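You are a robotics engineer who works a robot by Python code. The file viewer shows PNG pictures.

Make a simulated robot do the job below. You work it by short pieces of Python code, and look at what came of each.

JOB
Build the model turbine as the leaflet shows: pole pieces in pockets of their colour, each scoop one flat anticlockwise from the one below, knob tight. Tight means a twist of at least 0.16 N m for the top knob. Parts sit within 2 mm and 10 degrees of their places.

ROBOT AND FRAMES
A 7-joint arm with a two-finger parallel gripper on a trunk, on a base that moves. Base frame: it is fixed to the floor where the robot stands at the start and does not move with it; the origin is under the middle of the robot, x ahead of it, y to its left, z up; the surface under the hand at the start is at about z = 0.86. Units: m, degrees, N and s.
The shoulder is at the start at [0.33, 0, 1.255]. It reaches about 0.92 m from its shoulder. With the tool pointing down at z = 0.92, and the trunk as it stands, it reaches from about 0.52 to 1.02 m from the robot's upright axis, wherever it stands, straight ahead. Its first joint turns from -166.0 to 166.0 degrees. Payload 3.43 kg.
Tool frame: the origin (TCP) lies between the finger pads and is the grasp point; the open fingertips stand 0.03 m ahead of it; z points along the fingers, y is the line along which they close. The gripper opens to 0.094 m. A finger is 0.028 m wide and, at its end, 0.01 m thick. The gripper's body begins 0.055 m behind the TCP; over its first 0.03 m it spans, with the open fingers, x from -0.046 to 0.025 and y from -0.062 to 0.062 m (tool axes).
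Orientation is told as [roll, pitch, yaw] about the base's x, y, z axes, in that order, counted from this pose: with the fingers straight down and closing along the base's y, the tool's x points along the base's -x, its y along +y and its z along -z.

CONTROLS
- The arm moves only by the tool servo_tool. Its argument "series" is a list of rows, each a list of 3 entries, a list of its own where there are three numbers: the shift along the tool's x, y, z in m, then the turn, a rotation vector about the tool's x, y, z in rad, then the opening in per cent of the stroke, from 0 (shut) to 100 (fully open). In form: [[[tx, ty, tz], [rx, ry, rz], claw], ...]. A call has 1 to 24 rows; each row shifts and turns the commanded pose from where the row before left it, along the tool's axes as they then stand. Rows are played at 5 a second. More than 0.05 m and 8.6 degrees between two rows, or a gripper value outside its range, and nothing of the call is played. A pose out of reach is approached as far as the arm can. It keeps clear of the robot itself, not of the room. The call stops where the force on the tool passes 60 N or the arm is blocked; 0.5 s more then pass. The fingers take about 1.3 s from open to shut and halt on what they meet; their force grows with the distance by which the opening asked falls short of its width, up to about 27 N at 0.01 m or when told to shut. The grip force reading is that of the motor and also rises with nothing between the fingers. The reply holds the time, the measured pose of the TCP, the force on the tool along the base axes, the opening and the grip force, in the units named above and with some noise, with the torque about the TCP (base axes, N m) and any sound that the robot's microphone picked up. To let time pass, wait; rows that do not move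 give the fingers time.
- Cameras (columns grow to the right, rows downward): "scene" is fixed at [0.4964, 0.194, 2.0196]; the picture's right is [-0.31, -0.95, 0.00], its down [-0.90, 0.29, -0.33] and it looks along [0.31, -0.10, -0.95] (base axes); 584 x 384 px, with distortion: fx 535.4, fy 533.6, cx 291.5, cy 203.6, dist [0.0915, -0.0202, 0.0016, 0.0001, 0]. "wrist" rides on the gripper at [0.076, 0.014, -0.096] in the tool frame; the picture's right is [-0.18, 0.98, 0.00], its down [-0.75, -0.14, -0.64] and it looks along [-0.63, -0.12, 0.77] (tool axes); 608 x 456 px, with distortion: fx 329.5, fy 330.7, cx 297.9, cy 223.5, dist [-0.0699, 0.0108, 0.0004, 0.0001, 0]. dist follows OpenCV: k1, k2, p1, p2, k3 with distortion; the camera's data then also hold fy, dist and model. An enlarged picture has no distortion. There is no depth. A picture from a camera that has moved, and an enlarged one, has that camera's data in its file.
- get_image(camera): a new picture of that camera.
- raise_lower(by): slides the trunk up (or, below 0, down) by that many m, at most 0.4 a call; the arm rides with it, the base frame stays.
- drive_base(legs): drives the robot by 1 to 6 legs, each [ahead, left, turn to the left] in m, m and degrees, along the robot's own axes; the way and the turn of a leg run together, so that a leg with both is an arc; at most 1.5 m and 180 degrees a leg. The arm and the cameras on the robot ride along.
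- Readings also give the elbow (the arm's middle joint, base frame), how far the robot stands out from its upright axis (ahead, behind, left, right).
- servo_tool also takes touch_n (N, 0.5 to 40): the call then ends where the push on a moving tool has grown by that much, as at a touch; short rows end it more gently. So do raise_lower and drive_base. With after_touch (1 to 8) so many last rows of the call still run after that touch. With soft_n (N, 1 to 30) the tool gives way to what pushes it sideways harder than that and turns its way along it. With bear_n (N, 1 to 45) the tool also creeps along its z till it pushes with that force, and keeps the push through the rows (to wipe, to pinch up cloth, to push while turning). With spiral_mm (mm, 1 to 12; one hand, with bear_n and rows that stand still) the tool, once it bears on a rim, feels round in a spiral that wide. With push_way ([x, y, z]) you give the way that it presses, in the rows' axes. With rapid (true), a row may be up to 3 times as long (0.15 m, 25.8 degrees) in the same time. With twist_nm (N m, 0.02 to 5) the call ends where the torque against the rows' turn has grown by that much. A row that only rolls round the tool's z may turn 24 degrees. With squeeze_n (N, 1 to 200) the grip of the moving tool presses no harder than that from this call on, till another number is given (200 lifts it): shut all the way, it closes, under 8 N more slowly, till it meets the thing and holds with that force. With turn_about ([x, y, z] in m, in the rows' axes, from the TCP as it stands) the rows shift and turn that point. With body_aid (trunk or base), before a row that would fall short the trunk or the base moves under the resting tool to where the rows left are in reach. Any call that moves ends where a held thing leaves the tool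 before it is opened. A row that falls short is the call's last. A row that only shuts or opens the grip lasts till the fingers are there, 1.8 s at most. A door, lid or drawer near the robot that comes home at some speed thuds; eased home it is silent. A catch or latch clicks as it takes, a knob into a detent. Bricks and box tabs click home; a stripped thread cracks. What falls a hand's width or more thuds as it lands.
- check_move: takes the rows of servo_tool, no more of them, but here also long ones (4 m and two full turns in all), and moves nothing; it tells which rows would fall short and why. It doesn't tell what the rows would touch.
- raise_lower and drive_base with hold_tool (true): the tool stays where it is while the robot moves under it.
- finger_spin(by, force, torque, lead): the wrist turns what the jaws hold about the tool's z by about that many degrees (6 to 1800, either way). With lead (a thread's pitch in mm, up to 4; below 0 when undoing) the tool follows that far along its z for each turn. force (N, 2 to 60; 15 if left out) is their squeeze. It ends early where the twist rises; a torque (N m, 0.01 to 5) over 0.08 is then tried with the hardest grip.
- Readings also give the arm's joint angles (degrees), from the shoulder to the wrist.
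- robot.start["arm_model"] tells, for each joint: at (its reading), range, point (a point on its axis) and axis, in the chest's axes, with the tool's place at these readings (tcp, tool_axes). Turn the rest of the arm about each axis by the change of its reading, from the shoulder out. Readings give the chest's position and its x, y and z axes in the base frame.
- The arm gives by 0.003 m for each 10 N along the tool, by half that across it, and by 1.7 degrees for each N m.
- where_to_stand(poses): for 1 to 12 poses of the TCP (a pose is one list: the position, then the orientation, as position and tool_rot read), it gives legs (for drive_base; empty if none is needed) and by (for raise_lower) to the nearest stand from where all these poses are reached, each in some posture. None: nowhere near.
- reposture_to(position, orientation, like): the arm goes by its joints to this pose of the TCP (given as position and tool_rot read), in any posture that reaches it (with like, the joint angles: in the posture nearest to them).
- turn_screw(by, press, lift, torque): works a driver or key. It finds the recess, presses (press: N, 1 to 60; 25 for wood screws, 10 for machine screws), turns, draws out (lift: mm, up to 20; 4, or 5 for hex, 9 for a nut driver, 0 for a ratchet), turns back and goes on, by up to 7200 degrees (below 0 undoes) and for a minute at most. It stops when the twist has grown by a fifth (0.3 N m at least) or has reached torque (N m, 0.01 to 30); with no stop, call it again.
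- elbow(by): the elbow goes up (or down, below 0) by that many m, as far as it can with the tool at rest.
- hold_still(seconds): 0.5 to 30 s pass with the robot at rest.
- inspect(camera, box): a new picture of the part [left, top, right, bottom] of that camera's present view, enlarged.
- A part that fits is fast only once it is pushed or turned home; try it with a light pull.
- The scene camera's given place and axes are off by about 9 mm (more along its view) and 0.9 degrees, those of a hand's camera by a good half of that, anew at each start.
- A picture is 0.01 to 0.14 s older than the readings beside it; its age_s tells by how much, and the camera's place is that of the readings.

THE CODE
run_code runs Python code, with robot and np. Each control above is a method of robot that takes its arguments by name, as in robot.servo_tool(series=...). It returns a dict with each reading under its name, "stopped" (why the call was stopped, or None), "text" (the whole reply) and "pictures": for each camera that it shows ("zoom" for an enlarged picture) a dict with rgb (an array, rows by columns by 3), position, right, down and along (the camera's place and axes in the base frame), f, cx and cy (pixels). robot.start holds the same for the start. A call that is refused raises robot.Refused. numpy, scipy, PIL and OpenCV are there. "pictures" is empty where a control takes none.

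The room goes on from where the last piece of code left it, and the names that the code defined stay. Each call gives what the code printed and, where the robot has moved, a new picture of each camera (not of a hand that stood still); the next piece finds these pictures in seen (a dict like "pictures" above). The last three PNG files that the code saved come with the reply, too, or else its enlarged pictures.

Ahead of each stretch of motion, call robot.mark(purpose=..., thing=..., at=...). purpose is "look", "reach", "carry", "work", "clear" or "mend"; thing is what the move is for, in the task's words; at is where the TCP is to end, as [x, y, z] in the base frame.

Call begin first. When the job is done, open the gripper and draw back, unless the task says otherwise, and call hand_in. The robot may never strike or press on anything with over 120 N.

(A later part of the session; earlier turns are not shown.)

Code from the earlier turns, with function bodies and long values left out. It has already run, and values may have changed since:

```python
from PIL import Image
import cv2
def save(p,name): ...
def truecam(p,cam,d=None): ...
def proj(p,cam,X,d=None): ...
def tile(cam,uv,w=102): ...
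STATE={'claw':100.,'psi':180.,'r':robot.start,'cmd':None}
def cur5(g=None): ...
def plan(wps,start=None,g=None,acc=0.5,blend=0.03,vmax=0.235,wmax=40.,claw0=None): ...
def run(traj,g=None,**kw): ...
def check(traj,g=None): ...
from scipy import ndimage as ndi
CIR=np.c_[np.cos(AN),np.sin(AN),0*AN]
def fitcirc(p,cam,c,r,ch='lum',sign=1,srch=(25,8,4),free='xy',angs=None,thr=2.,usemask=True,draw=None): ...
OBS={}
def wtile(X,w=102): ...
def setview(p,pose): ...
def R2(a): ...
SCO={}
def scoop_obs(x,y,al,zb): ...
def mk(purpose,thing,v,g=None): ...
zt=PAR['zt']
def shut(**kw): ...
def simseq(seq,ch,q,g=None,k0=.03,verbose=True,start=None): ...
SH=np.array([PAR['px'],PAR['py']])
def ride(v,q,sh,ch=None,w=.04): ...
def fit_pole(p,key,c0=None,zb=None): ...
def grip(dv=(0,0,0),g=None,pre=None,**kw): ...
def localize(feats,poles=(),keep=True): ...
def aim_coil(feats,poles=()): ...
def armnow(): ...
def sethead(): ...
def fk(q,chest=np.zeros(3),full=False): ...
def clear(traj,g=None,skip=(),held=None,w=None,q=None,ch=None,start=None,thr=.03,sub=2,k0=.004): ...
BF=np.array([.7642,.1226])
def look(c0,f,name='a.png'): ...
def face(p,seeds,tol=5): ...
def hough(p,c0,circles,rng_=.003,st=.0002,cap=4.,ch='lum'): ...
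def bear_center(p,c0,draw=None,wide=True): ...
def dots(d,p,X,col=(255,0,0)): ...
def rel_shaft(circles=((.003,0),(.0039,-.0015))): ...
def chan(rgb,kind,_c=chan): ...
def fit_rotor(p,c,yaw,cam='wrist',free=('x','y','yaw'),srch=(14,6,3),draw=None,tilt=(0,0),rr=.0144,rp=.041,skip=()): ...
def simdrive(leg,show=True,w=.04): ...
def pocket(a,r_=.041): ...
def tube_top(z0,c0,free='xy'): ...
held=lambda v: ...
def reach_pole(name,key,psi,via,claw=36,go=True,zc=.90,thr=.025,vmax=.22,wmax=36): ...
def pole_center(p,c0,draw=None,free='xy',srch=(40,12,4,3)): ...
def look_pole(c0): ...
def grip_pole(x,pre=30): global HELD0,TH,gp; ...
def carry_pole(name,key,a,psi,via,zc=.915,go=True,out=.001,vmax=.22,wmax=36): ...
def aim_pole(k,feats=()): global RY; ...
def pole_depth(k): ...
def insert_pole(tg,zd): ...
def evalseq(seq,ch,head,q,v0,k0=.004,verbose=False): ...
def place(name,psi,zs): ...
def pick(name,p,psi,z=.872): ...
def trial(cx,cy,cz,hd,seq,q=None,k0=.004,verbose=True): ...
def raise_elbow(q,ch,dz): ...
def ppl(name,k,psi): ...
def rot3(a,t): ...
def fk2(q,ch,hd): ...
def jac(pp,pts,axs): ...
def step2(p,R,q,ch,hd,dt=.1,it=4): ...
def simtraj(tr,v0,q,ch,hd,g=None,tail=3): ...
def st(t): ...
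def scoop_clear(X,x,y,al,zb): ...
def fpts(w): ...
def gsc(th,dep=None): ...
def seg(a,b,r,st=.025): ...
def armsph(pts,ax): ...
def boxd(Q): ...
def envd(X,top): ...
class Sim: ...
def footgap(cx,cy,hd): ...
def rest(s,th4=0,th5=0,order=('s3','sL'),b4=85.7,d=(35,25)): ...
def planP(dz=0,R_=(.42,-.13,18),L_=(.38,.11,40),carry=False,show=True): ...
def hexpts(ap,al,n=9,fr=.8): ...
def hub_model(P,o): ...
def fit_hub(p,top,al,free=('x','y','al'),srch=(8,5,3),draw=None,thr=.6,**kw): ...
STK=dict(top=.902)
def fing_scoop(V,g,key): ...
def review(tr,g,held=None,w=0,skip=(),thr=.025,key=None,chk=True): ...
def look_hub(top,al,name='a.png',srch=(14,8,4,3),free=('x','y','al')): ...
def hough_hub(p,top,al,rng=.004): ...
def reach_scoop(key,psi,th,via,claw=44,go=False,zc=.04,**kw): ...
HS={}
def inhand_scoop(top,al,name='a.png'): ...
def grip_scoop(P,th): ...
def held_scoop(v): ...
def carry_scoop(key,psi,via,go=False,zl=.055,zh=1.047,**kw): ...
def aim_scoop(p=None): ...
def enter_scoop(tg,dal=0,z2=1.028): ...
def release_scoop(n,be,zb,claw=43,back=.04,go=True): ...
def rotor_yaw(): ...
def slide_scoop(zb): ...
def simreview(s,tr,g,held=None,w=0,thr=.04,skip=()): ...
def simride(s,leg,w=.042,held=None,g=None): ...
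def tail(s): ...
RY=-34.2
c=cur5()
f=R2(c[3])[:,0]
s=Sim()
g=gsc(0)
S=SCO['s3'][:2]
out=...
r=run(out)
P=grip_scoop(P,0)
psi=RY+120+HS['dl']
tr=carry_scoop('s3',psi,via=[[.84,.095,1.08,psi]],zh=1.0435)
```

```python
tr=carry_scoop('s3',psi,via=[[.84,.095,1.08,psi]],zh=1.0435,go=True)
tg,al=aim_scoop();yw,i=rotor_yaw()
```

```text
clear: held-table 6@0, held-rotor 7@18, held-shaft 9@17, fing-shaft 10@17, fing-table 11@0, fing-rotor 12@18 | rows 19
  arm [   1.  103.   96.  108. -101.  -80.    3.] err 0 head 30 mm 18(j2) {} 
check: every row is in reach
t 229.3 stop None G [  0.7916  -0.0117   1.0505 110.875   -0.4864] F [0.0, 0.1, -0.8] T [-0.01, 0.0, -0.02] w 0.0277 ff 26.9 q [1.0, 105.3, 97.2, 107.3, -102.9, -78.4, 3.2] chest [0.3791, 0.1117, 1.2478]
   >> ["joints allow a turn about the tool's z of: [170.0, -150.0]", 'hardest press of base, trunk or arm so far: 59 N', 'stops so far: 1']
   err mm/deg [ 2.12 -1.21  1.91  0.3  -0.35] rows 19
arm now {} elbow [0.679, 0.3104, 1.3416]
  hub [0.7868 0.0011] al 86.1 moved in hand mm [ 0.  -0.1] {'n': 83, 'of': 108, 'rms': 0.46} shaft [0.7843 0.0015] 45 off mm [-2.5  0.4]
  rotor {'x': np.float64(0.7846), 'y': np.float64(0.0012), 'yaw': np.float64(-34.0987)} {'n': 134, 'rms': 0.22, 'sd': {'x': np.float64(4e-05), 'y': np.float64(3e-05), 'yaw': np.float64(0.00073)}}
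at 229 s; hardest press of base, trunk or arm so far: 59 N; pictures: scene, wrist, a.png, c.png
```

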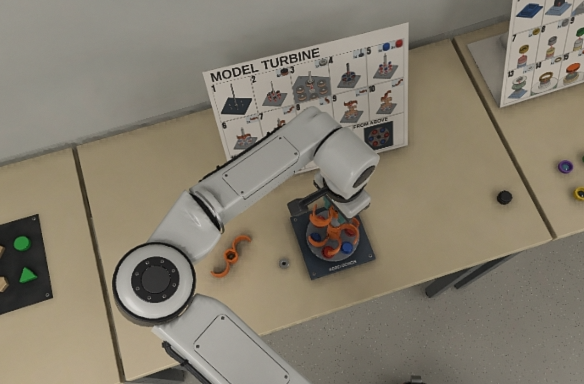

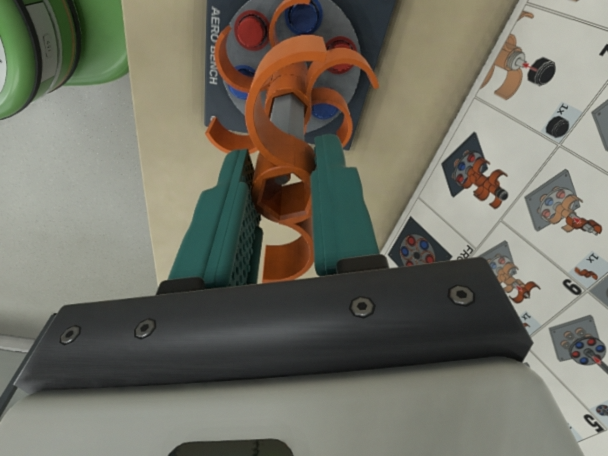

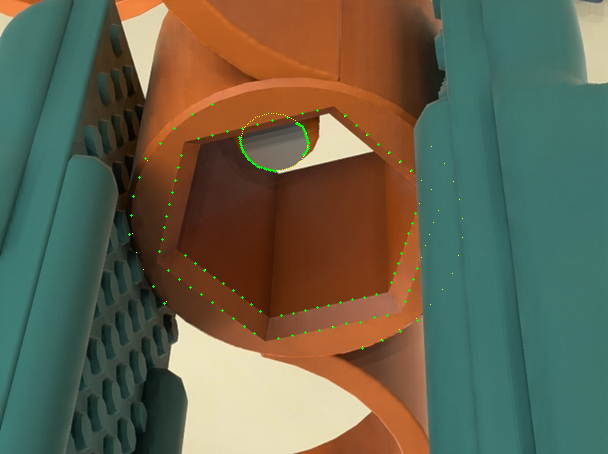

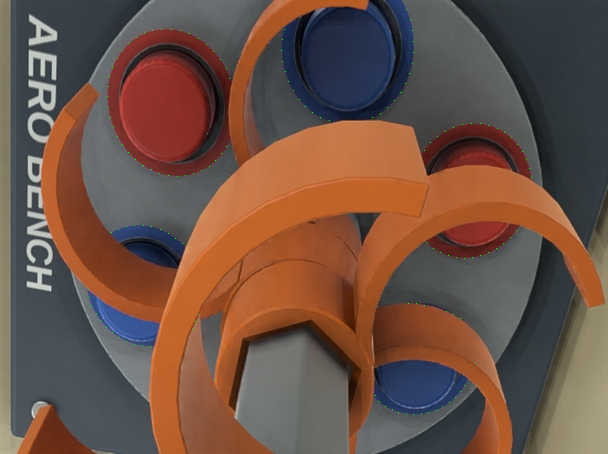

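```python
RY=-34.15
r=enter_scoop(tg+[.0001,-.0001],RY+120-al)
if not r['stopped'] and np.linalg.norm(r['force'])<6: r=slide_scoop(.983)
save(wtile(np.r_[SH,.99],220),'b.png')
```

```text
t 230.7 stop None G [  0.7906  -0.011    1.0336 110.4326   0.0636] F [0.5, 0.1, -0.5] T [-0.02, 0.03, 0.01] w 0.0277 ff 27.5 q [1.4, 104.0, 98.7, 107.9, -100.8, -77.7, 2.6] chest [0.3791, 0.1117, 1.2477]
   >> ["joints allow a turn about the tool's z of: [170.0, -180.0]", 'hardest press of base, trunk or arm so far: 59 N', 'stops so far: 1']
   err mm/deg [ 1.4   0.31  0.66 -0.16  0.2 ] rows 5
  now [  0.7858   0.0018   1.0287 110.4326   0.0636]
t 232.2 stop None G [  0.7892  -0.0117   0.9884 110.3978  -0.0181] F [0.4, 0.5, 7.7] T [0.08, 0.01, -0.01] w 0.0277 ff 27.3 q [2.4, 99.7, 102.2, 107.8, -95.5, -75.5, 1.3] chest [0.3789, 0.1117, 1.248]
   >> ["joints allow a turn about the tool's z of: [170.0, -170.0]", 'hardest press of base, trunk or arm so far: 59 N', 'stops so far: 1']
   err mm/deg [-0.74 -0.85  1.6  -0.03  0.12] rows 6
  seat [  0.7845   0.0012   0.9834 110.3978  -0.0181] wanted 0.983
at 232 s; hardest press of base, trunk or arm so far: 59 N; pictures: scene, wrist, b.png
```

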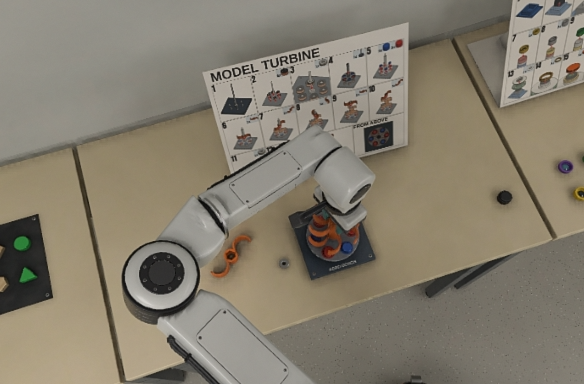

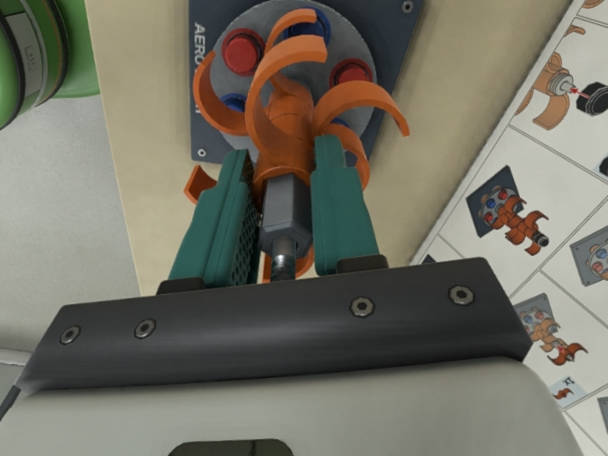

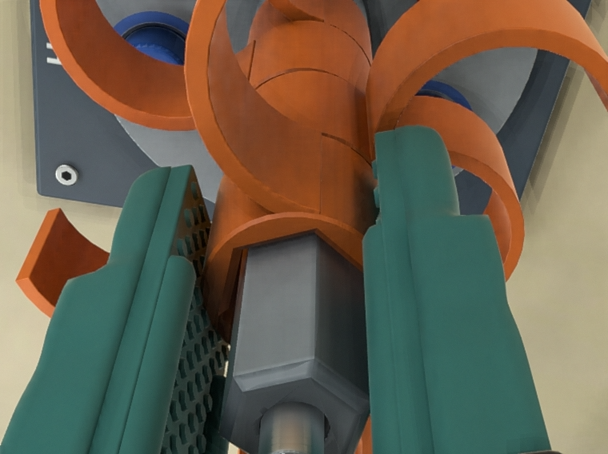

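```python
OBS['st4']=scoop_obs(*SH,RY+120,.983);STK.update(top=1.009,z=1.009)
g=gsc(0);c=cur5(g);f=R2(c[3])[:,0]
out=np.vstack([np.r_[c,44],plan([dict(v=[*c[:2],1.02,c[3],0],claw=44,blend=.012),dict(v=[*(c[:2]+.04*f),1.024,c[3],0])],start=c,g=g,claw0=44,vmax=.15)])
ok=review(out,g,thr=.03)
if ok:
    mk('clear','scoop',out[-1],g);r=run(out,g=g)
    if not r['stopped']: P=reach_scoop('sL',129,0,via=[[.79,.13,1.015,118,0]],go=True,zc=.05)
```

```text
clear: fing-st4 6@2, fing-st3 7@0, fing-rotor 10@3, body-shaft 15@0, fing-shaft 16@3 | rows 6
  arm [  -5.  103.   98.  112. -100.  -78.    5.] err 0 head 38 mm 21(j2) {} 
check: every row is in reach
t 234.2 stop None G [  0.7748   0.0263   1.029  110.4152  -0.0366] F [-0.2, -0.1, -0.2] T [0.0, -0.03, -0.01] w 0.0418 ff 0.0 q [-5.3, 102.7, 97.6, 112.6, -98.9, -78.2, 4.2] chest [0.3785, 0.1112, 1.2487]
   >> ["joints allow a turn about the tool's z of: [160.0, -180.0]", 'hardest press of base, trunk or arm so far: 59 N', 'stops so far: 1']
   err mm/deg [-0.46  0.47 -2.54  0.02 -0.04] rows 6
clear: fing-sL 7@10, fing-table 8@11, fing-st4 20@1 | rows 12
  arm [-22.  89. 112.  97. -86. -68.  16.] err 0 head 20 mm 21(j2) {} blade 13.7@10
check: every row is in reach
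t 237.1 stop None G [  0.8222   0.2147   0.8661 128.7812  -0.1732] F [0.1, 0.8, 0.0] T [-0.03, 0.0, 0.02] w 0.0418 ff 0.1 q [-22.3, 87.2, 112.1, 95.8, -85.1, -68.3, 16.5] chest [0.3774, 0.1129, 1.2572]
   >> ["joints allow a turn about the tool's z of: [150.0, -190.0]", 'hardest press of base, trunk or arm so far: 59 N', 'stops so far: 1']
   err mm/deg [-0.5  -1.1  -0.92 -0.22 -0.17] rows 12
arm now {} elbow [0.5836, 0.4235, 1.2245]
  hub 0.8134 0.2267 113.2 {'n': 86, 'of': 99, 'rms': 0.69} hand rel (fwd,left,up) mm [-0.8  0.7 -0.9] delta 15.5
at 237 s; hardest press of base, trunk or arm so far: 59 N; pictures: scene, wrist, a.png
```

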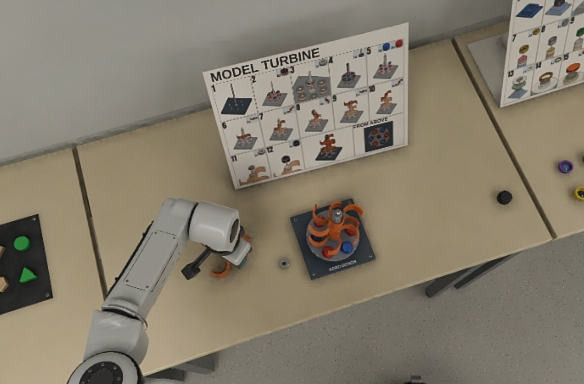

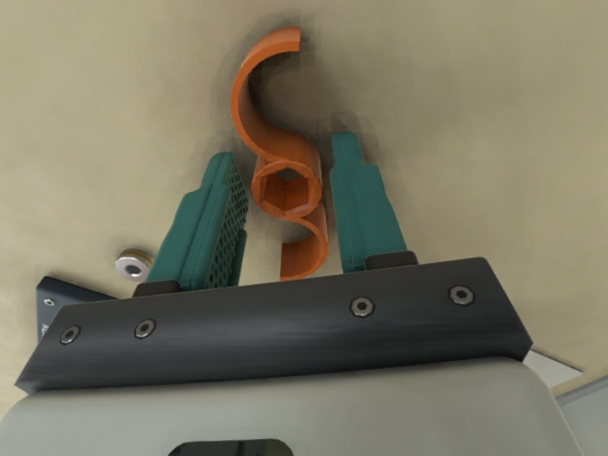

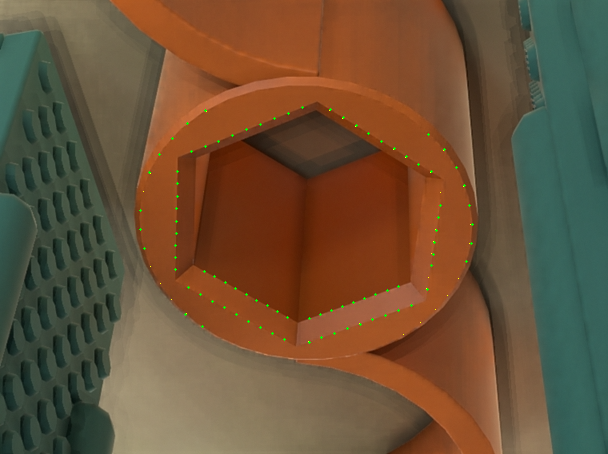

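```python
P=grip_scoop(P,0)
psi=RY+180+HS['dl'];print(psi)
tr=carry_scoop('sL',psi,via=[[.80,.115,1.08,psi-8]],zh=1.0435,zl=.07)
```

```text
t 238.3 stop None G [  0.8222   0.2154   0.8666 128.833   -0.1662] F [-0.4, -0.7, 0.2] T [-0.01, 0.03, -0.01] w 0.0277 ff 26.9 q [-22.3, 87.2, 112.0, 95.8, -85.2, -68.4, 16.4] chest [0.3774, 0.1128, 1.2572]
   >> ['mean force: [0.01, 0.3, 0.53]', "joints allow a turn about the tool's z of: [150.0, -190.0]", 'hardest press of base, trunk or arm so far: 59 N', 'stops so far: 1']
  in hand 0.8128 0.2271 113.5 {'n': 71, 'of': 99, 'rms': 0.47} delta 15.3 g [0.001  0.0001 0.0376] th -0.17
161.14842677306717
clear: held-table 6@0, held-rotor 7@15, held-shaft 9@14, fing-shaft 10@15, fing-table 13@0, fing-rotor 14@15 | rows 16
  arm [   1.  106.   99.  108. -103.  -77.  -47.] err 0 head 20 mm 16(j2) {} 
check: every row is in reach
at 238 s; hardest press of base, trunk or arm so far: 59 N; pictures: scene, wrist, a.png
```

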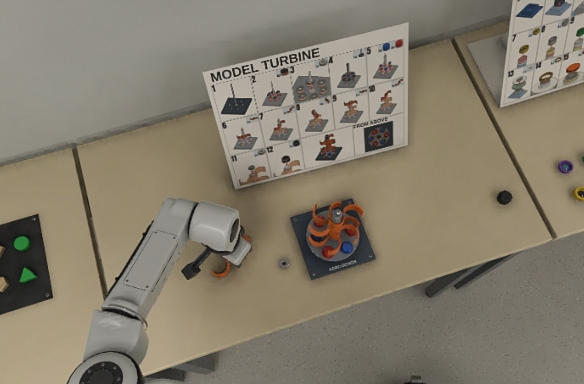

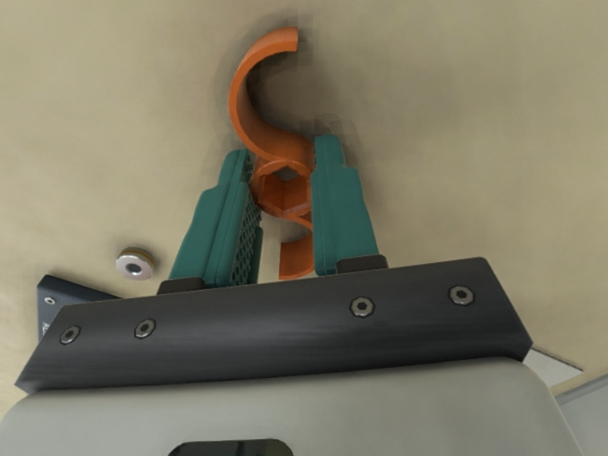

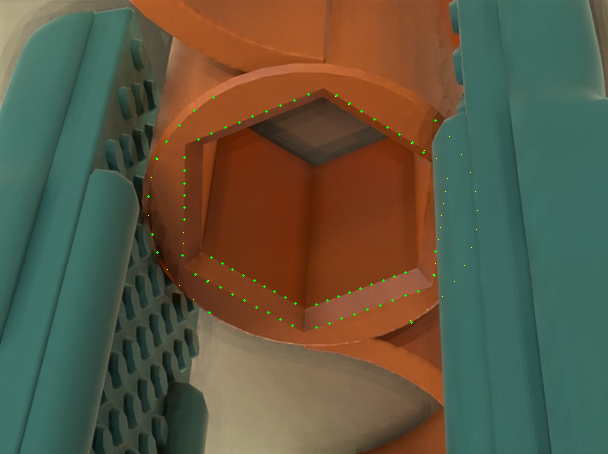

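```python
tr=carry_scoop('sL',psi,via=[[.80,.115,1.08,psi-8]],zh=1.0435,zl=.07,go=True)
tg,al=aim_scoop();yw,i=rotor_yaw()
```

```text
clear: held-table 6@0, held-rotor 7@15, held-shaft 9@14, fing-shaft 10@15, fing-table 13@0, fing-rotor 14@15 | rows 16
  arm [   1.  106.   99.  108. -103.  -77.  -47.] err 0 head 20 mm 16(j2) {} 
check: every row is in reach
t 242.0 stop None G [  0.8     -0.0048   1.0478 161.1892  -0.0015] F [0.2, 0.4, 0.4] T [-0.01, -0.03, 0.0] w 0.0277 ff 26.9 q [2.1, 106.7, 100.1, 107.4, -103.2, -75.9, -47.4] chest [0.3782, 0.1119, 1.256]
   >> ["joints allow a turn about the tool's z of: [220.0, -130.0]", 'hardest press of base, trunk or arm so far: 59 N', 'stops so far: 1']
   err mm/deg [ 1.18 -2.1  -2.76  0.04  0.16] rows 16
arm now {} elbow [0.6804, 0.3052, 1.355]
  hub [ 0.7858 -0.0002] al 145.5 moved in hand mm [ 0. -0.] {'n': 71, 'of': 99, 'rms': 0.34} shaft [0.7853 0.0012] 90 off mm [-0.5  1.4]
  rotor {'x': np.float64(0.7854), 'y': np.float64(0.0013), 'yaw': np.float64(-34.0552)} {'n': 98, 'rms': 0.22, 'sd': {'x': np.float64(3e-05), 'y': np.float64(4e-05), 'yaw': np.float64(0.00088)}}
at 242 s; hardest press of base, trunk or arm so far: 59 N; pictures: scene, wrist, a.png, c.png
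```

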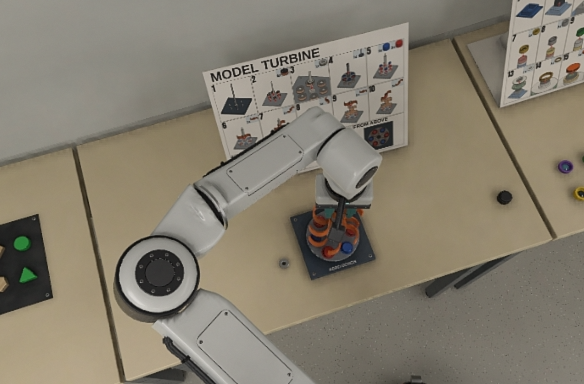

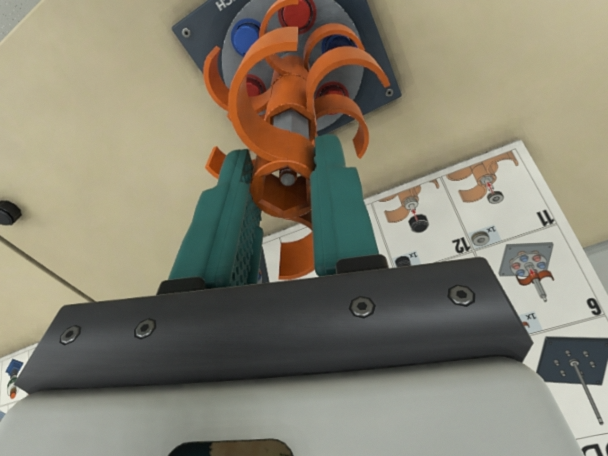

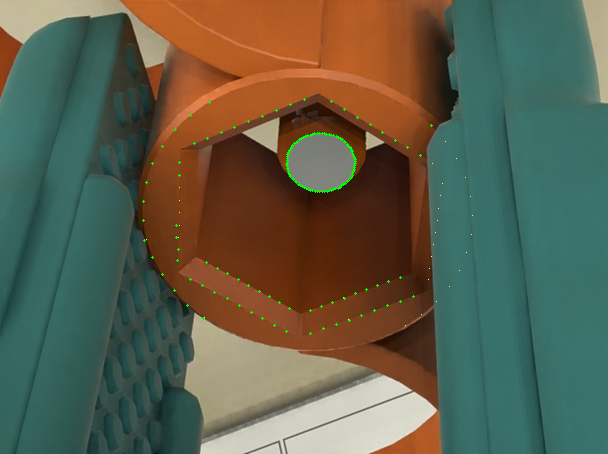

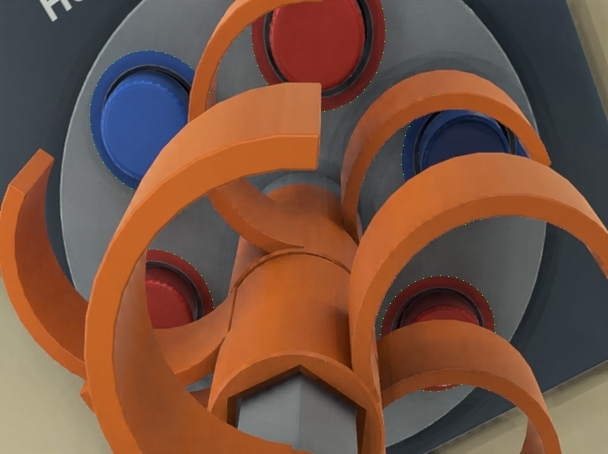

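```python
PK1=tile('wrist',(20,212),102);setview(PK1,STATE['pose']);save(PK1,'k.png')
RY=-34.1
g=HS['g'];c=cur5(g);ps=c[3]+RY+180-al
tr=plan([dict(v=[*tg,c[2]-.0012,ps,HS['th']],speed=.015,blend=.001),dict(v=[*tg,1.0078,ps,HS['th']],speed=.023)],g=g)
r=run(tr,g=g,soft_n=2,touch_n=8);print('  now',cur5(g))
save(wtile(np.r_[SH,1.025],170),'b.png')
```

```text
t 244.0 stop None G [  0.7999  -0.0037   1.0163 161.6817  -0.0168] F [-0.4, -1.0, 3.6] T [-0.04, 0.03, 0.01] w 0.0277 ff 27.0 q [2.6, 103.7, 102.6, 107.5, -99.6, -74.2, -48.8] chest [0.3781, 0.1118, 1.2562]
   >> ["joints allow a turn about the tool's z of: [220.0, -120.0]", 'hardest press of base, trunk or arm so far: 59 N', 'stops so far: 1']
   err mm/deg [ 0.36 -0.1   1.42  0.09  0.15] rows 8
  now [  0.7856   0.0011   1.0092 161.6817  -0.0168]
at 244 s; hardest press of base, trunk or arm so far: 59 N; pictures: scene, wrist, k.png, b.png
```

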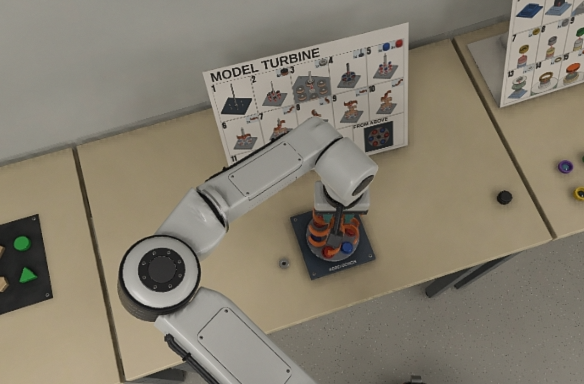

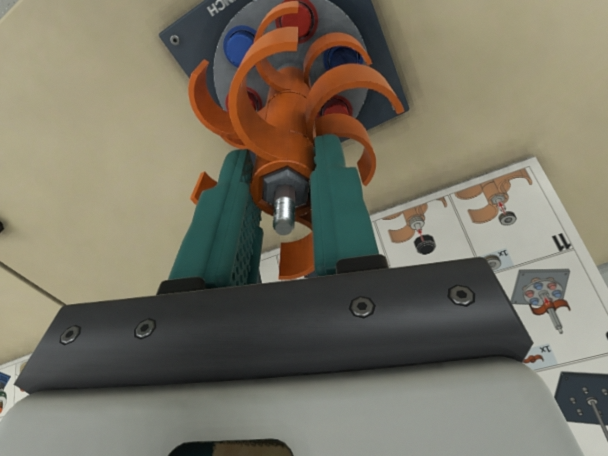

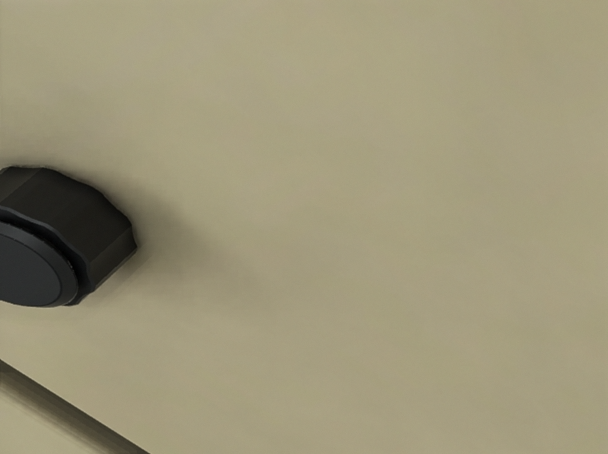

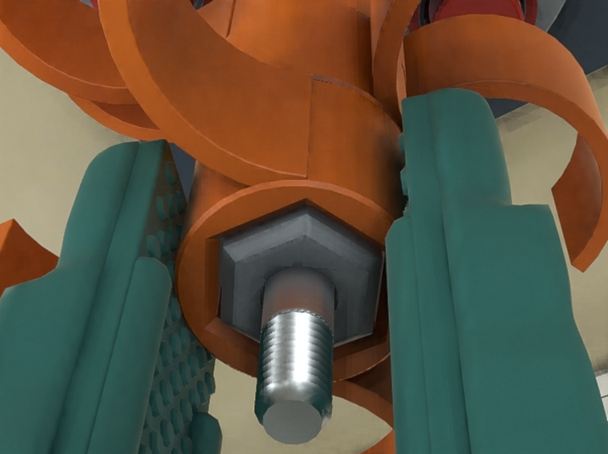

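```python
p=wtile(np.r_[SH,1.05],100);setview(p,STATE['pose']);d=p['rgb'].copy()
c=hough(p,np.r_[SH,1.0592],[(.003,0)],.003,cap=8.);x,i2=fitcirc(p,'wrist',c,.003,'lum',0,srch=(4,3),free='xy',draw=d);print(x,i2['n'])
o,_=truecam(p,'wrist');u=(o[:2]-x[:2]);u/=np.linalg.norm(u)
zs=np.arange(1.036,1.059,.00005);lum=p['rgb'].astype(float).mean(2);pr=[]
for a in(-25,-15,15,25,35,-35):
    X=np.c_[np.tile(x[:2]+.004*R2(a)@u,(len(zs),1)),zs];uv=proj(p,'wrist',X);pr.append(ndi.map_coordinates(lum,uv.T[::-1],order=1))
pr=np.array(pr);hp=pr-ndi.gaussian_filter1d(pr,25,axis=1);m=(zs>1.0465)&(zs<1.0575)
ps_=np.arange(.0006,.002,.00001);pw=[sum(abs((h[m]*np.exp(2j*np.pi*zs[m]/q)).sum()) for h in hp) for q in ps_];print('pitch',ps_[np.argmax(pw)])
for z in np.arange(1.036,1.06,.002): dots(d,p,np.r_[x[:2]+.004*R2(60)@u,z][None],(255,0,0))
for z,col in((1.035,(0,255,255)),):
    X,N=hexpts(.0085,RY);dots(d,p,X+np.r_[x[:2],z],col);dots(d,p,np.r_[x[:2],z]+.0044*CIR,col)
Image.fromarray(d).resize((1216,908),Image.LANCZOS).save('a.png')
```

```text
[0.7849 0.0015 1.0592 0.003 ] 61
pitch 0.0012400000000000015
at 244 s; hardest press of base, trunk or arm so far: 59 N; pictures: a.png
```

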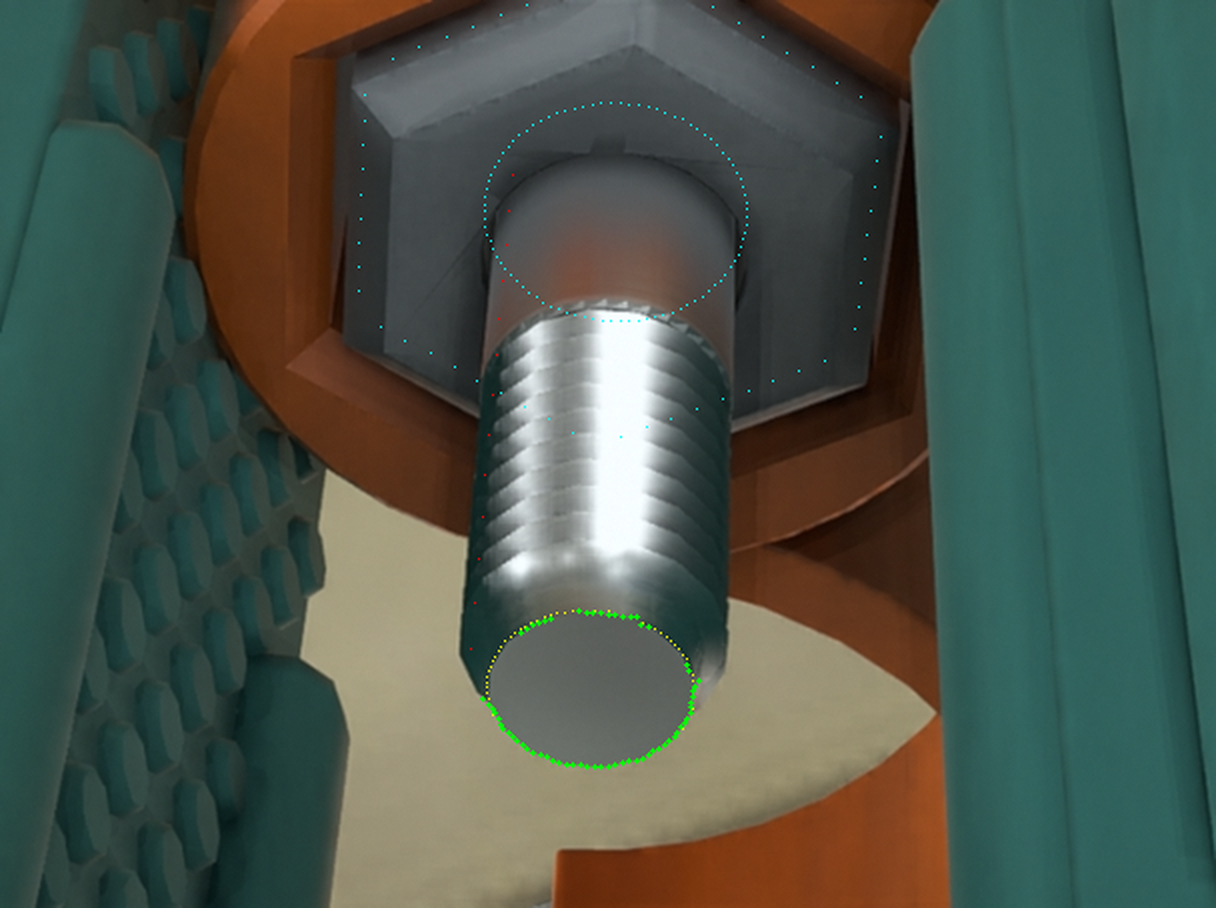

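```python
OBS['st5']=scoop_obs(*SH,RY+180,1.009);STK.update(top=1.035,z=1.037)
GT=np.array([0,0,.0305]);c=cur5(GT)
out=np.vstack([np.r_[c,42],plan([dict(v=[*c[:2],1.071,c[3],0],claw=42)],start=c,g=GT,claw0=42,vmax=.16)])
s=Sim();s.top=1.035;simreview(s,out,GT,thr=.02)
tr=plan([dict(v=[*(BF+[0,.004]),1.06,104,-4],claw=37,blend=.06),dict(v=[*BF,.90,100,-4],blend=.01),dict(v=[*BF,.872,100,-4],speed=.07)],start=s.v(GT),g=GT,claw0=42,vmax=.21,wmax=40)
simreview(s,tr,GT,thr=.045);print(tr.round(3))
```

```text
clear: fing-st5 5@0, fing-rotor 9@0, fing-st4 9@0, fing-shaft 15@0 | rows 5
  arm [   1.  108.   98.  107. -105.  -78.  -47.] err 0 head 44 mm 16(j2) {}
clear: fing-bF 8@14, fing-shaft 10@2, fing-table 12@14, fing-plate 27@14, body-st4 27@12, fing-rotor 31@3, fing-st5 33@3, body-st1 41@14, body-st2 43@14, body-st5 43@11 | rows 15
  arm [-18.  85. 111. 110. -80. -69.  27.] err 0 head 22 mm 16(j2) {'aT': 52}
[[  0.786   0.005   1.071 159.57   -0.146  41.817]
 [  0.784   0.018   1.07  153.963  -0.535  41.331]
 [  0.781   0.034   1.068 146.323  -1.065  40.669]
 [  0.778   0.051   1.067 138.67   -1.596  40.005]
 [  0.775   0.068   1.065 131.017  -2.126  39.342]
 [  0.772   0.084   1.064 123.364  -2.657  38.679]
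 [  0.769   0.101   1.062 115.711  -3.188  38.015]
 [  0.766   0.117   1.052 108.057  -3.703  37.371]
 [  0.764   0.125   1.014 103.034  -3.988  37.016]
 [  0.764   0.124   0.974 101.848  -4.     37.   ]
 [  0.764   0.123   0.936 100.891  -4.     37.   ]
 [  0.764   0.123   0.909 100.224  -4.     37.   ]
 [  0.764   0.123   0.894 100.009  -4.     37.   ]
 [  0.764   0.123   0.88  100.     -4.     37.   ]
 [  0.764   0.123   0.872 100.     -4.     37.   ]]
at 244 s; hardest press of base, trunk or arm so far: 59 N; pictures: none, as the robot has not moved
```

```python
mk('clear','scoop',out[-1],GT);r=run(out,g=GT)
PT5=wtile(np.r_[SH,1.0],230);setview(PT5,STATE['pose']);save(PT5,'b.png')
PK2=tile('wrist',(20,195),102);setview(PK2,STATE['pose'])
if not r['stopped'] and cur5(GT)[2]>1.067:
    tr=plan([dict(v=[*(BF+[0,.004]),1.062,104,-4],claw=37,blend=.06),dict(v=[*BF,.90,100,-4],blend=.01),dict(v=[*BF,.872,100,-4],speed=.07)],g=GT,vmax=.21,wmax=40)
    if review(tr,GT,thr=.03):
        mk('reach','top bearing',[*BF,.8618,100,-4],GT);r=run(tr,g=GT);armnow()
        x=look(np.r_[BF,zt+.007],bear_center);print(cur5(GT))
```

```text
t 245.7 stop None G [  0.7985  -0.0029   1.07   161.6608   0.0119] F [-0.2, -0.7, 0.4] T [0.01, -0.05, 0.01] w 0.0395 ff 0.1 q [1.0, 108.0, 97.4, 107.5, -105.2, -78.0, -47.2] chest [0.3781, 0.1119, 1.2555]
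   >> ["joints allow a turn about the tool's z of: [220.0, -120.0]", 'hardest press of base, trunk or arm so far: 59 N', 'stops so far: 1']
   err mm/deg [-1.35  0.76 -1.01 -0.02  0.01] rows 5
clear: fing-bF 8@14, fing-shaft 10@2, fing-table 12@14, fing-plate 27@14, body-st4 27@12 | rows 15
  arm [-18.  85. 111. 110. -80. -69.  27.] err 0 head 22 mm 16(j2) {'aT': 52} 
check: every row is in reach
t 249.1 stop None G [  0.7666   0.1075   0.8725 100.1922  -4.1068] F [0.2, -1.3, -0.1] T [0.0, 0.01, 0.0] w 0.0355 ff 0.0 q [-18.2, 85.2, 110.5, 110.0, -79.8, -68.8, 26.0] chest [0.3787, 0.1117, 1.2549]
   >> ["joints allow a turn about the tool's z of: [140.0, -220.0]", 'hardest press of base, trunk or arm so far: 59 N', 'stops so far: 1']
   err mm/deg [-0.12 -1.38 -0.48  0.19 -0.11] rows 15
arm now {'shaft': 86, 'rotor': 89, 'st4': 79, 'st5': 69} elbow [0.6016, 0.408, 1.2107]
  part [0.7633 0.1207 0.8665 0.0051] 84 0.17 corner rel (fwd,left,up) mm [-13.6  -0.9  13. ]
[  0.7641   0.1212   0.8715 100.1922  -4.1068]
at 249 s; hardest press of base, trunk or arm so far: 59 N; pictures: scene, wrist, b.png, a.png
```

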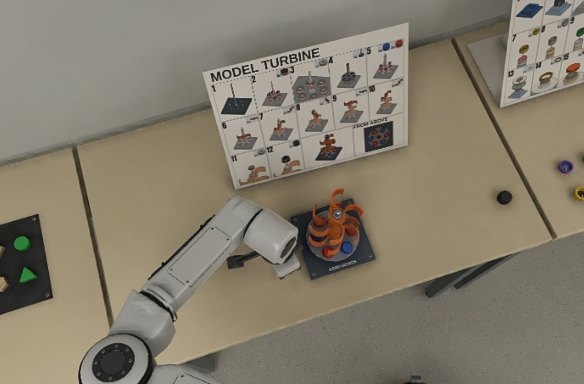

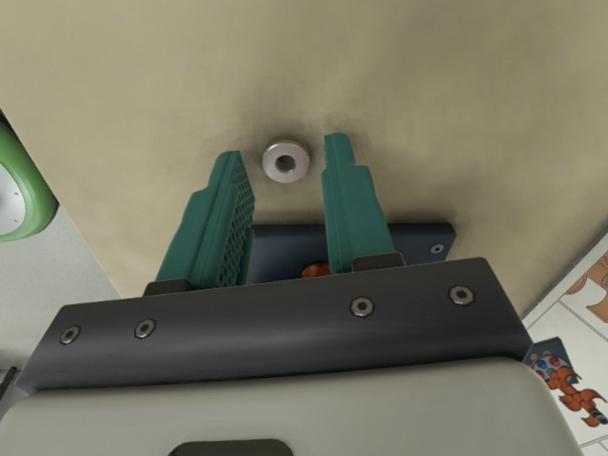

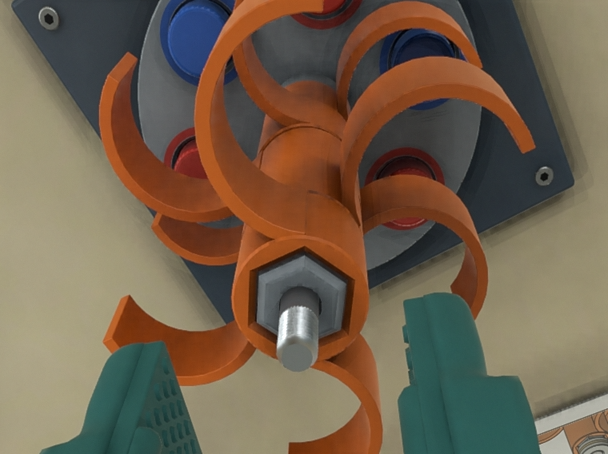

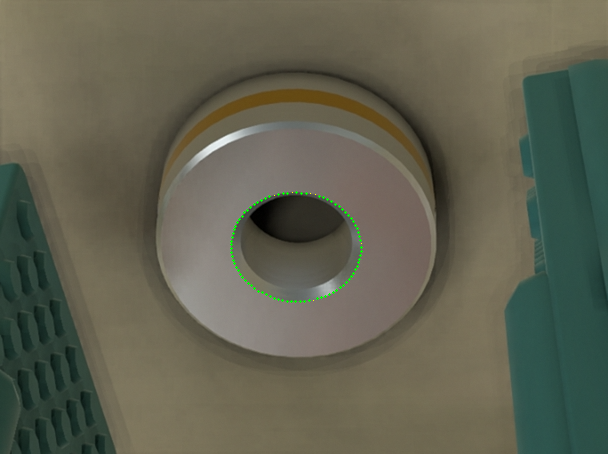

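```python
c=cur5(GT)
tr=plan([dict(v=[*x[:2],.8621,c[3],c[4]],speed=.024,claw=32)],g=GT)
r=run(tr,g=GT,touch_n=5)
y=look(np.r_[x[:2],zt+.007],bear_center);print(cur5(GT))
```

```text
t 250.3 stop None G [  0.7655   0.1064   0.8634 100.2538  -4.3586] F [-0.4, -0.7, -0.8] T [0.01, -0.01, 0.01] w 0.0297 ff 0.1 q [-18.2, 84.2, 111.2, 109.5, -79.0, -68.3, 26.2] chest [0.3788, 0.1117, 1.2548]
   >> ["joints allow a turn about the tool's z of: [140.0, -220.0]", 'hardest press of base, trunk or arm so far: 59 N', 'stops so far: 1']
   err mm/deg [-0.23 -0.58  0.19  0.06 -0.25] rows 3
  part [0.7636 0.1209 0.8665 0.0051] 80 0.27 corner rel (fwd,left,up) mm [-14.6   0.7   3.9]
[  0.763    0.1201   0.8623 100.2538  -4.3586]
at 250 s; hardest press of base, trunk or arm so far: 59 N; pictures: scene, wrist, a.png
```

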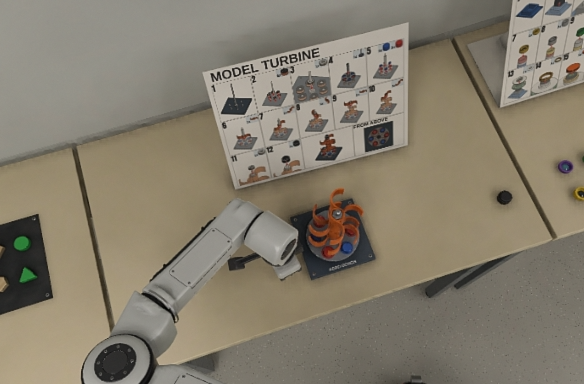

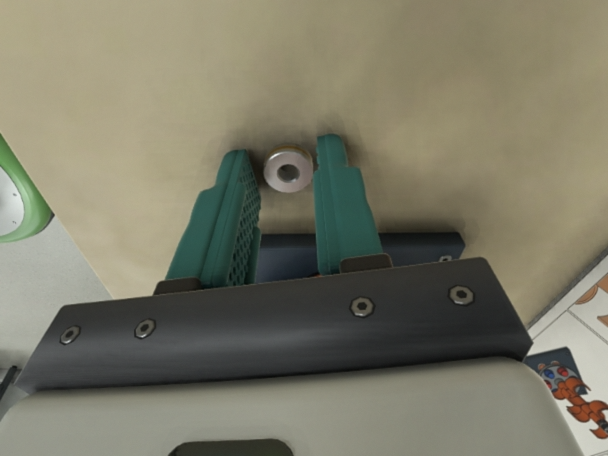

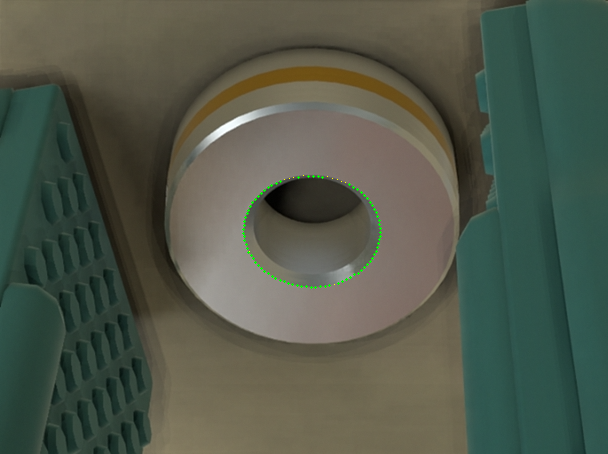

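```python
c=cur5(GT);v=np.r_[c[:2]+.6*(y[:2]-c[:2]),.8615,c[3],c[4]]
r=run(np.array([np.r_[v,28],np.r_[v,0]]),g=GT)
y=look(np.r_[y[:2],zt+.007],lambda p,c0,draw=None:bear_center(p,c0,draw,wide=False));o,R=STATE['pose']
gb=R.T@(np.r_[y[:2],zt]-o);gtop=R.T@(np.r_[y[:2],zt+.007]-o);THB=cur5()[4];print(cur5(GT),gb,THB)
```

```text
t 251.0 stop None G [  0.7666   0.1064   0.862  100.201   -4.3766] F [0.3, 0.5, 0.0] T [0.01, -0.03, -0.03] w 0.0206 ff 26.6 q [-18.0, 84.0, 111.3, 109.2, -78.8, -68.2, 26.3] chest [0.3788, 0.1117, 1.2549]
   >> ["joints allow a turn about the tool's z of: [140.0, -220.0]", 'hardest press of base, trunk or arm so far: 59 N', 'stops so far: 1']
   err mm/deg [ 0.77 -0.49 -0.54 -0.05 -0.02] rows 2
  part [0.7638 0.121  0.8665 0.0051] 74 0.21 corner rel (fwd,left,up) mm [-14.8  -0.2   2.5]
[  0.7641   0.1201   0.861  100.201   -4.3766] [ 0.001  -0.0002  0.0319] -4.3766378281516
at 251 s; hardest press of base, trunk or arm so far: 59 N; pictures: scene, wrist, a.png
```

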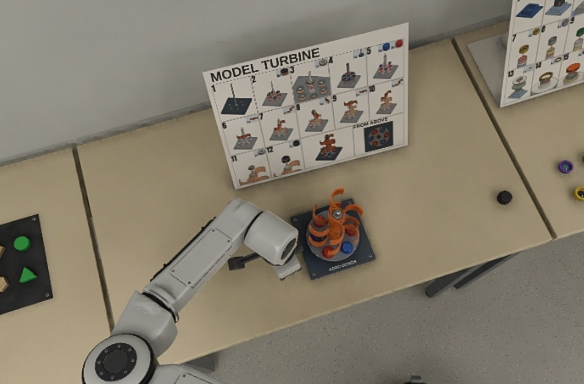

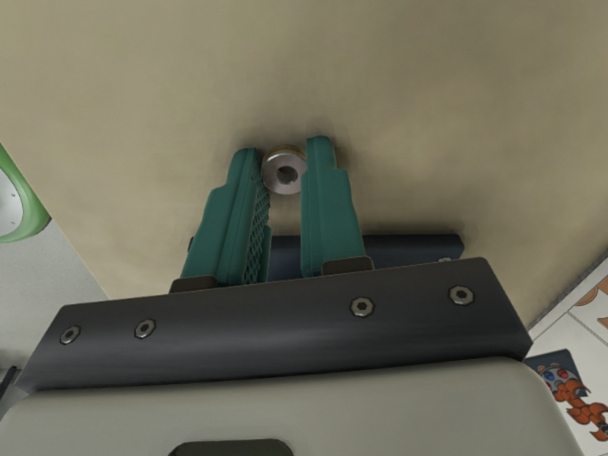

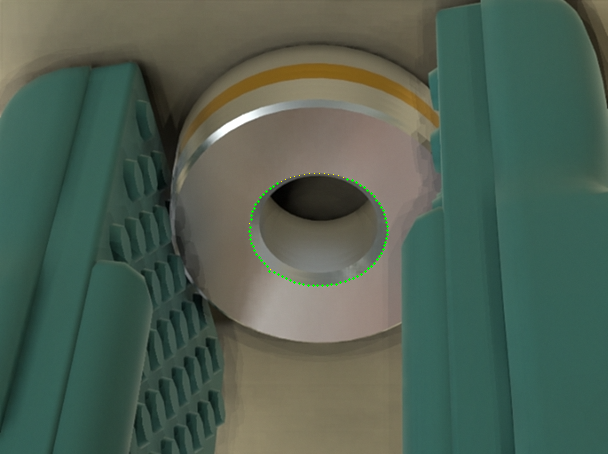

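```python
OBS.pop('bF',None);c=cur5(gb)
tr=plan([dict(v=[*c[:2],1.082,c[3],THB],claw=0,blend=.05),dict(v=[*(SH+[.0003,-.0008]),1.082,c[3],THB],speed=.15)],g=gb,vmax=.2)
if review(tr,gb,held=lambda v:v[:3]+.011*CIR[::6],w=.021,thr=.035):
    mk('carry','top bearing',[*SH,1.037,c[3],THB],gb);r=run(tr,g=gb);armnow()
    o,R=STATE['pose'];p=wtile(o+R@gb-[0,0,.012],115);setview(p,STATE['pose']);d=p['rgb'].copy()
    y,i=bear_center(p,o+R@gtop,draw=d,wide=False)
    cc=hough(p,np.r_[SH,1.0592],[(.003,0)],.003,cap=8.);x,i2=fitcirc(p,'wrist',cc,.003,'lum',0,srch=(4,3),free='xy',draw=d);save(dict(rgb=d),'a.png')
    print('bearing top',y,i['n'],'expected',o+R@gtop,'shaft',x,i2['n'],'bottom',cur5(gb));yw,i=rotor_yaw()
```

```text
clear: held-table 6@0, fing-table 6@0, held-shaft 23@9, fing-shaft 25@10, body-st4 25@1, fing-plate 25@0, held-plate 33@0 | rows 11
  arm [  -2.  103.   91.  109. -103.  -80.   15.] err 0 head 22 mm 21(j2) {'aT': 47} 
check: every row is in reach
t 253.7 stop None G [  0.7873  -0.0138   1.0841 100.2588  -4.3333] F [0.7, -0.4, -0.8] T [0.01, -0.02, -0.01] w 0.0206 ff 27.2 q [-2.1, 103.6, 91.6, 108.5, -103.5, -80.0, 14.5] chest [0.3789, 0.1124, 1.2549]
   >> ["joints allow a turn about the tool's z of: [160.0, -150.0]", 'hardest press of base, trunk or arm so far: 59 N', 'stops so far: 1']
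   err mm/deg [-0.44 -0.69 -0.41  0.06  0.04] rows 11
arm now {} elbow [0.6698, 0.3266, 1.3419]
bearing top [0.7845 0.0008 1.0886 0.0051] 62 expected [0.7845 0.0008 1.0886] shaft [0.7847 0.0014 1.0592 0.003 ] 41 bottom [  0.7845   0.0008   1.0816 100.2588  -4.3333]
  rotor {'x': np.float64(0.7849), 'y': np.float64(0.0015), 'yaw': np.float64(-34.0469)} {'n': 124, 'rms': 0.25, 'sd': {'x': np.float64(4e-05), 'y': np.float64(3e-05), 'yaw': np.float64(0.00077)}}
at 254 s; hardest press of base, trunk or arm so far: 59 N; pictures: scene, wrist, a.png, c.png
```

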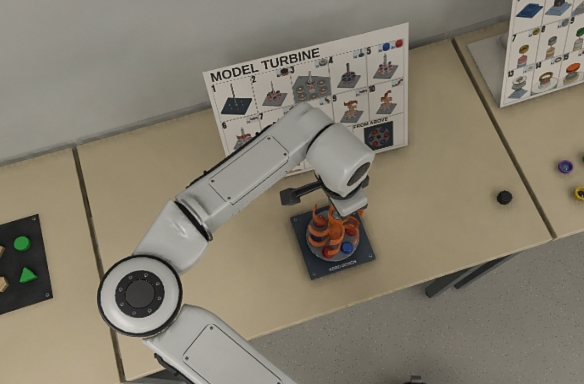

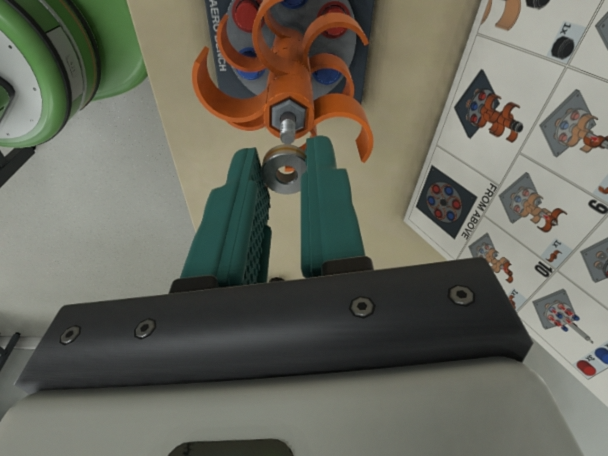

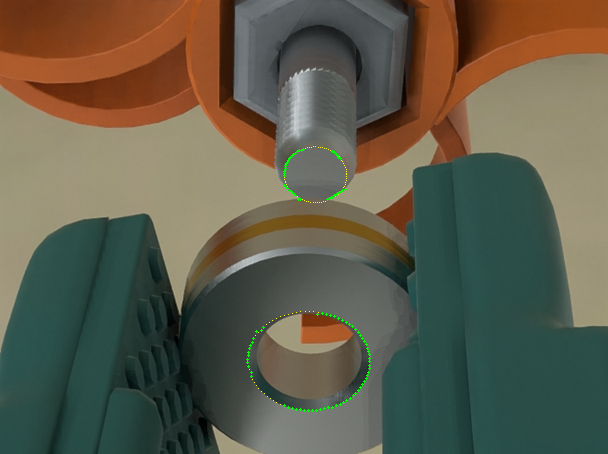

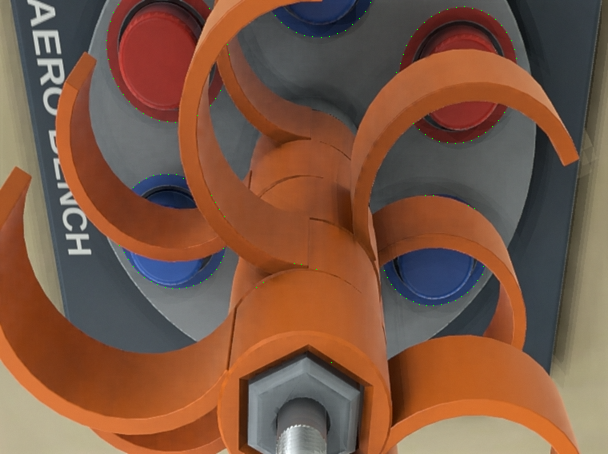

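```python
c=cur5(gb);tg=np.array([.78475,.0014])
tr=plan([dict(v=[*tg,1.072,c[3],THB],speed=.024,blend=.003),dict(v=[*tg,1.0345,c[3],THB],speed=.023)],g=gb)
r=run(tr,g=gb,soft_n=2,touch_n=7);print(cur5(gb))
o,R=STATE['pose'];p=wtile(o+R@gb+[0,0,.005],115);setview(p,STATE['pose']);d=p['rgb'].copy()
y,i=bear_center(p,o+R@gtop,draw=d,wide=False);print(y,i['n'],o+R@gtop);save(dict(rgb=d),'a.png')
```

```text
t 256.7 stop stopped in row 11: the force on the tool changed by as much as was asked; the commanded pose now lies on the row's line, as far along as the tool got G [  0.7878  -0.0137   1.0395 100.2311  -4.3668] F [-0.3, 1.0, 1.6] T [0.01, -0.05, 0.01] w 0.0206 ff 26.8 q [-1.5, 99.5, 95.2, 109.1, -98.4, -77.8, 13.5] chest [0.3788, 0.1124, 1.2548]
   >> ["joints allow a turn about the tool's z of: [160.0, -190.0]", 'hardest press of base, trunk or arm so far: 59 N', 'stops so far: 1', "stopped in row 11: the force on the tool changed by as much as was asked; the commanded pose now lies on the row's line, as far along as the tool got"]
   err mm/deg [ 0.26 -0.56  2.46 -0.03  0.01] rows 11
[  0.785    0.0008   1.037  100.2311  -4.3668]
[0.7849 0.0008 1.044  0.0051] 57 [0.785  0.0008 1.044 ]
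at 257 s; hardest press of base, trunk or arm so far: 59 N; pictures: scene, wrist, a.png
```

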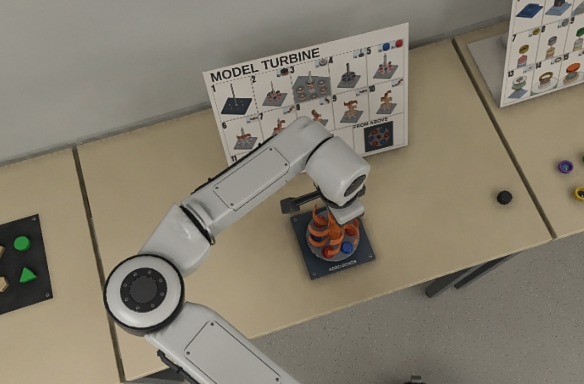

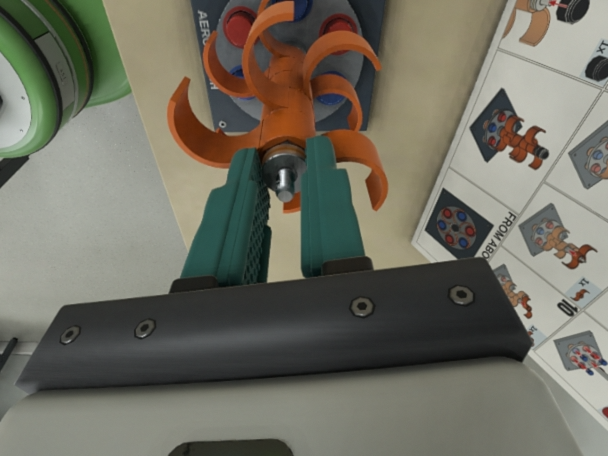

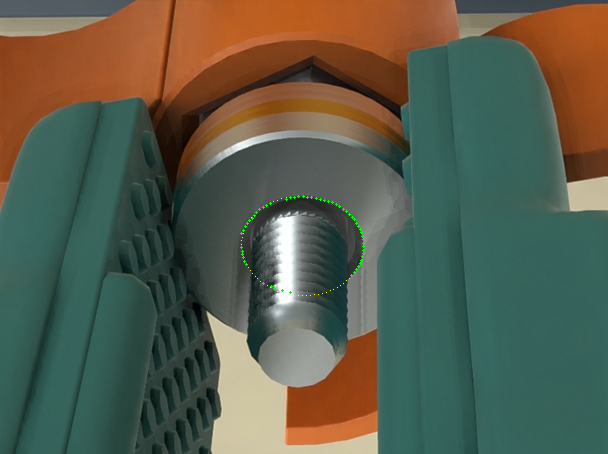

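```python
ps=robot.inspect(camera='scene',box=[490,187,520,209])['pictures']['zoom']
a=(np.clip(ps['rgb'].astype(float)/255,0,1)**.55*255).astype(np.uint8);b=(np.clip(PK1['rgb'].astype(float)/255,0,1)**.5*255).astype(np.uint8);c_=(np.clip(PK2['rgb'].astype(float)/255,0,1)**.5*255).astype(np.uint8)
print(a.shape,b.shape)
Image.fromarray(np.hstack([cv2.resize(a,(608,454)),cv2.resize(b,(608,454)),cv2.resize(c_,(608,454))])).save('k.png')
p=tile('wrist',(565,20),100);save(p,'l.png')
```

```text
(385, 584, 3) (454, 608, 3)
at 257 s; hardest press of base, trunk or arm so far: 59 N; pictures: k.png, l.png
```

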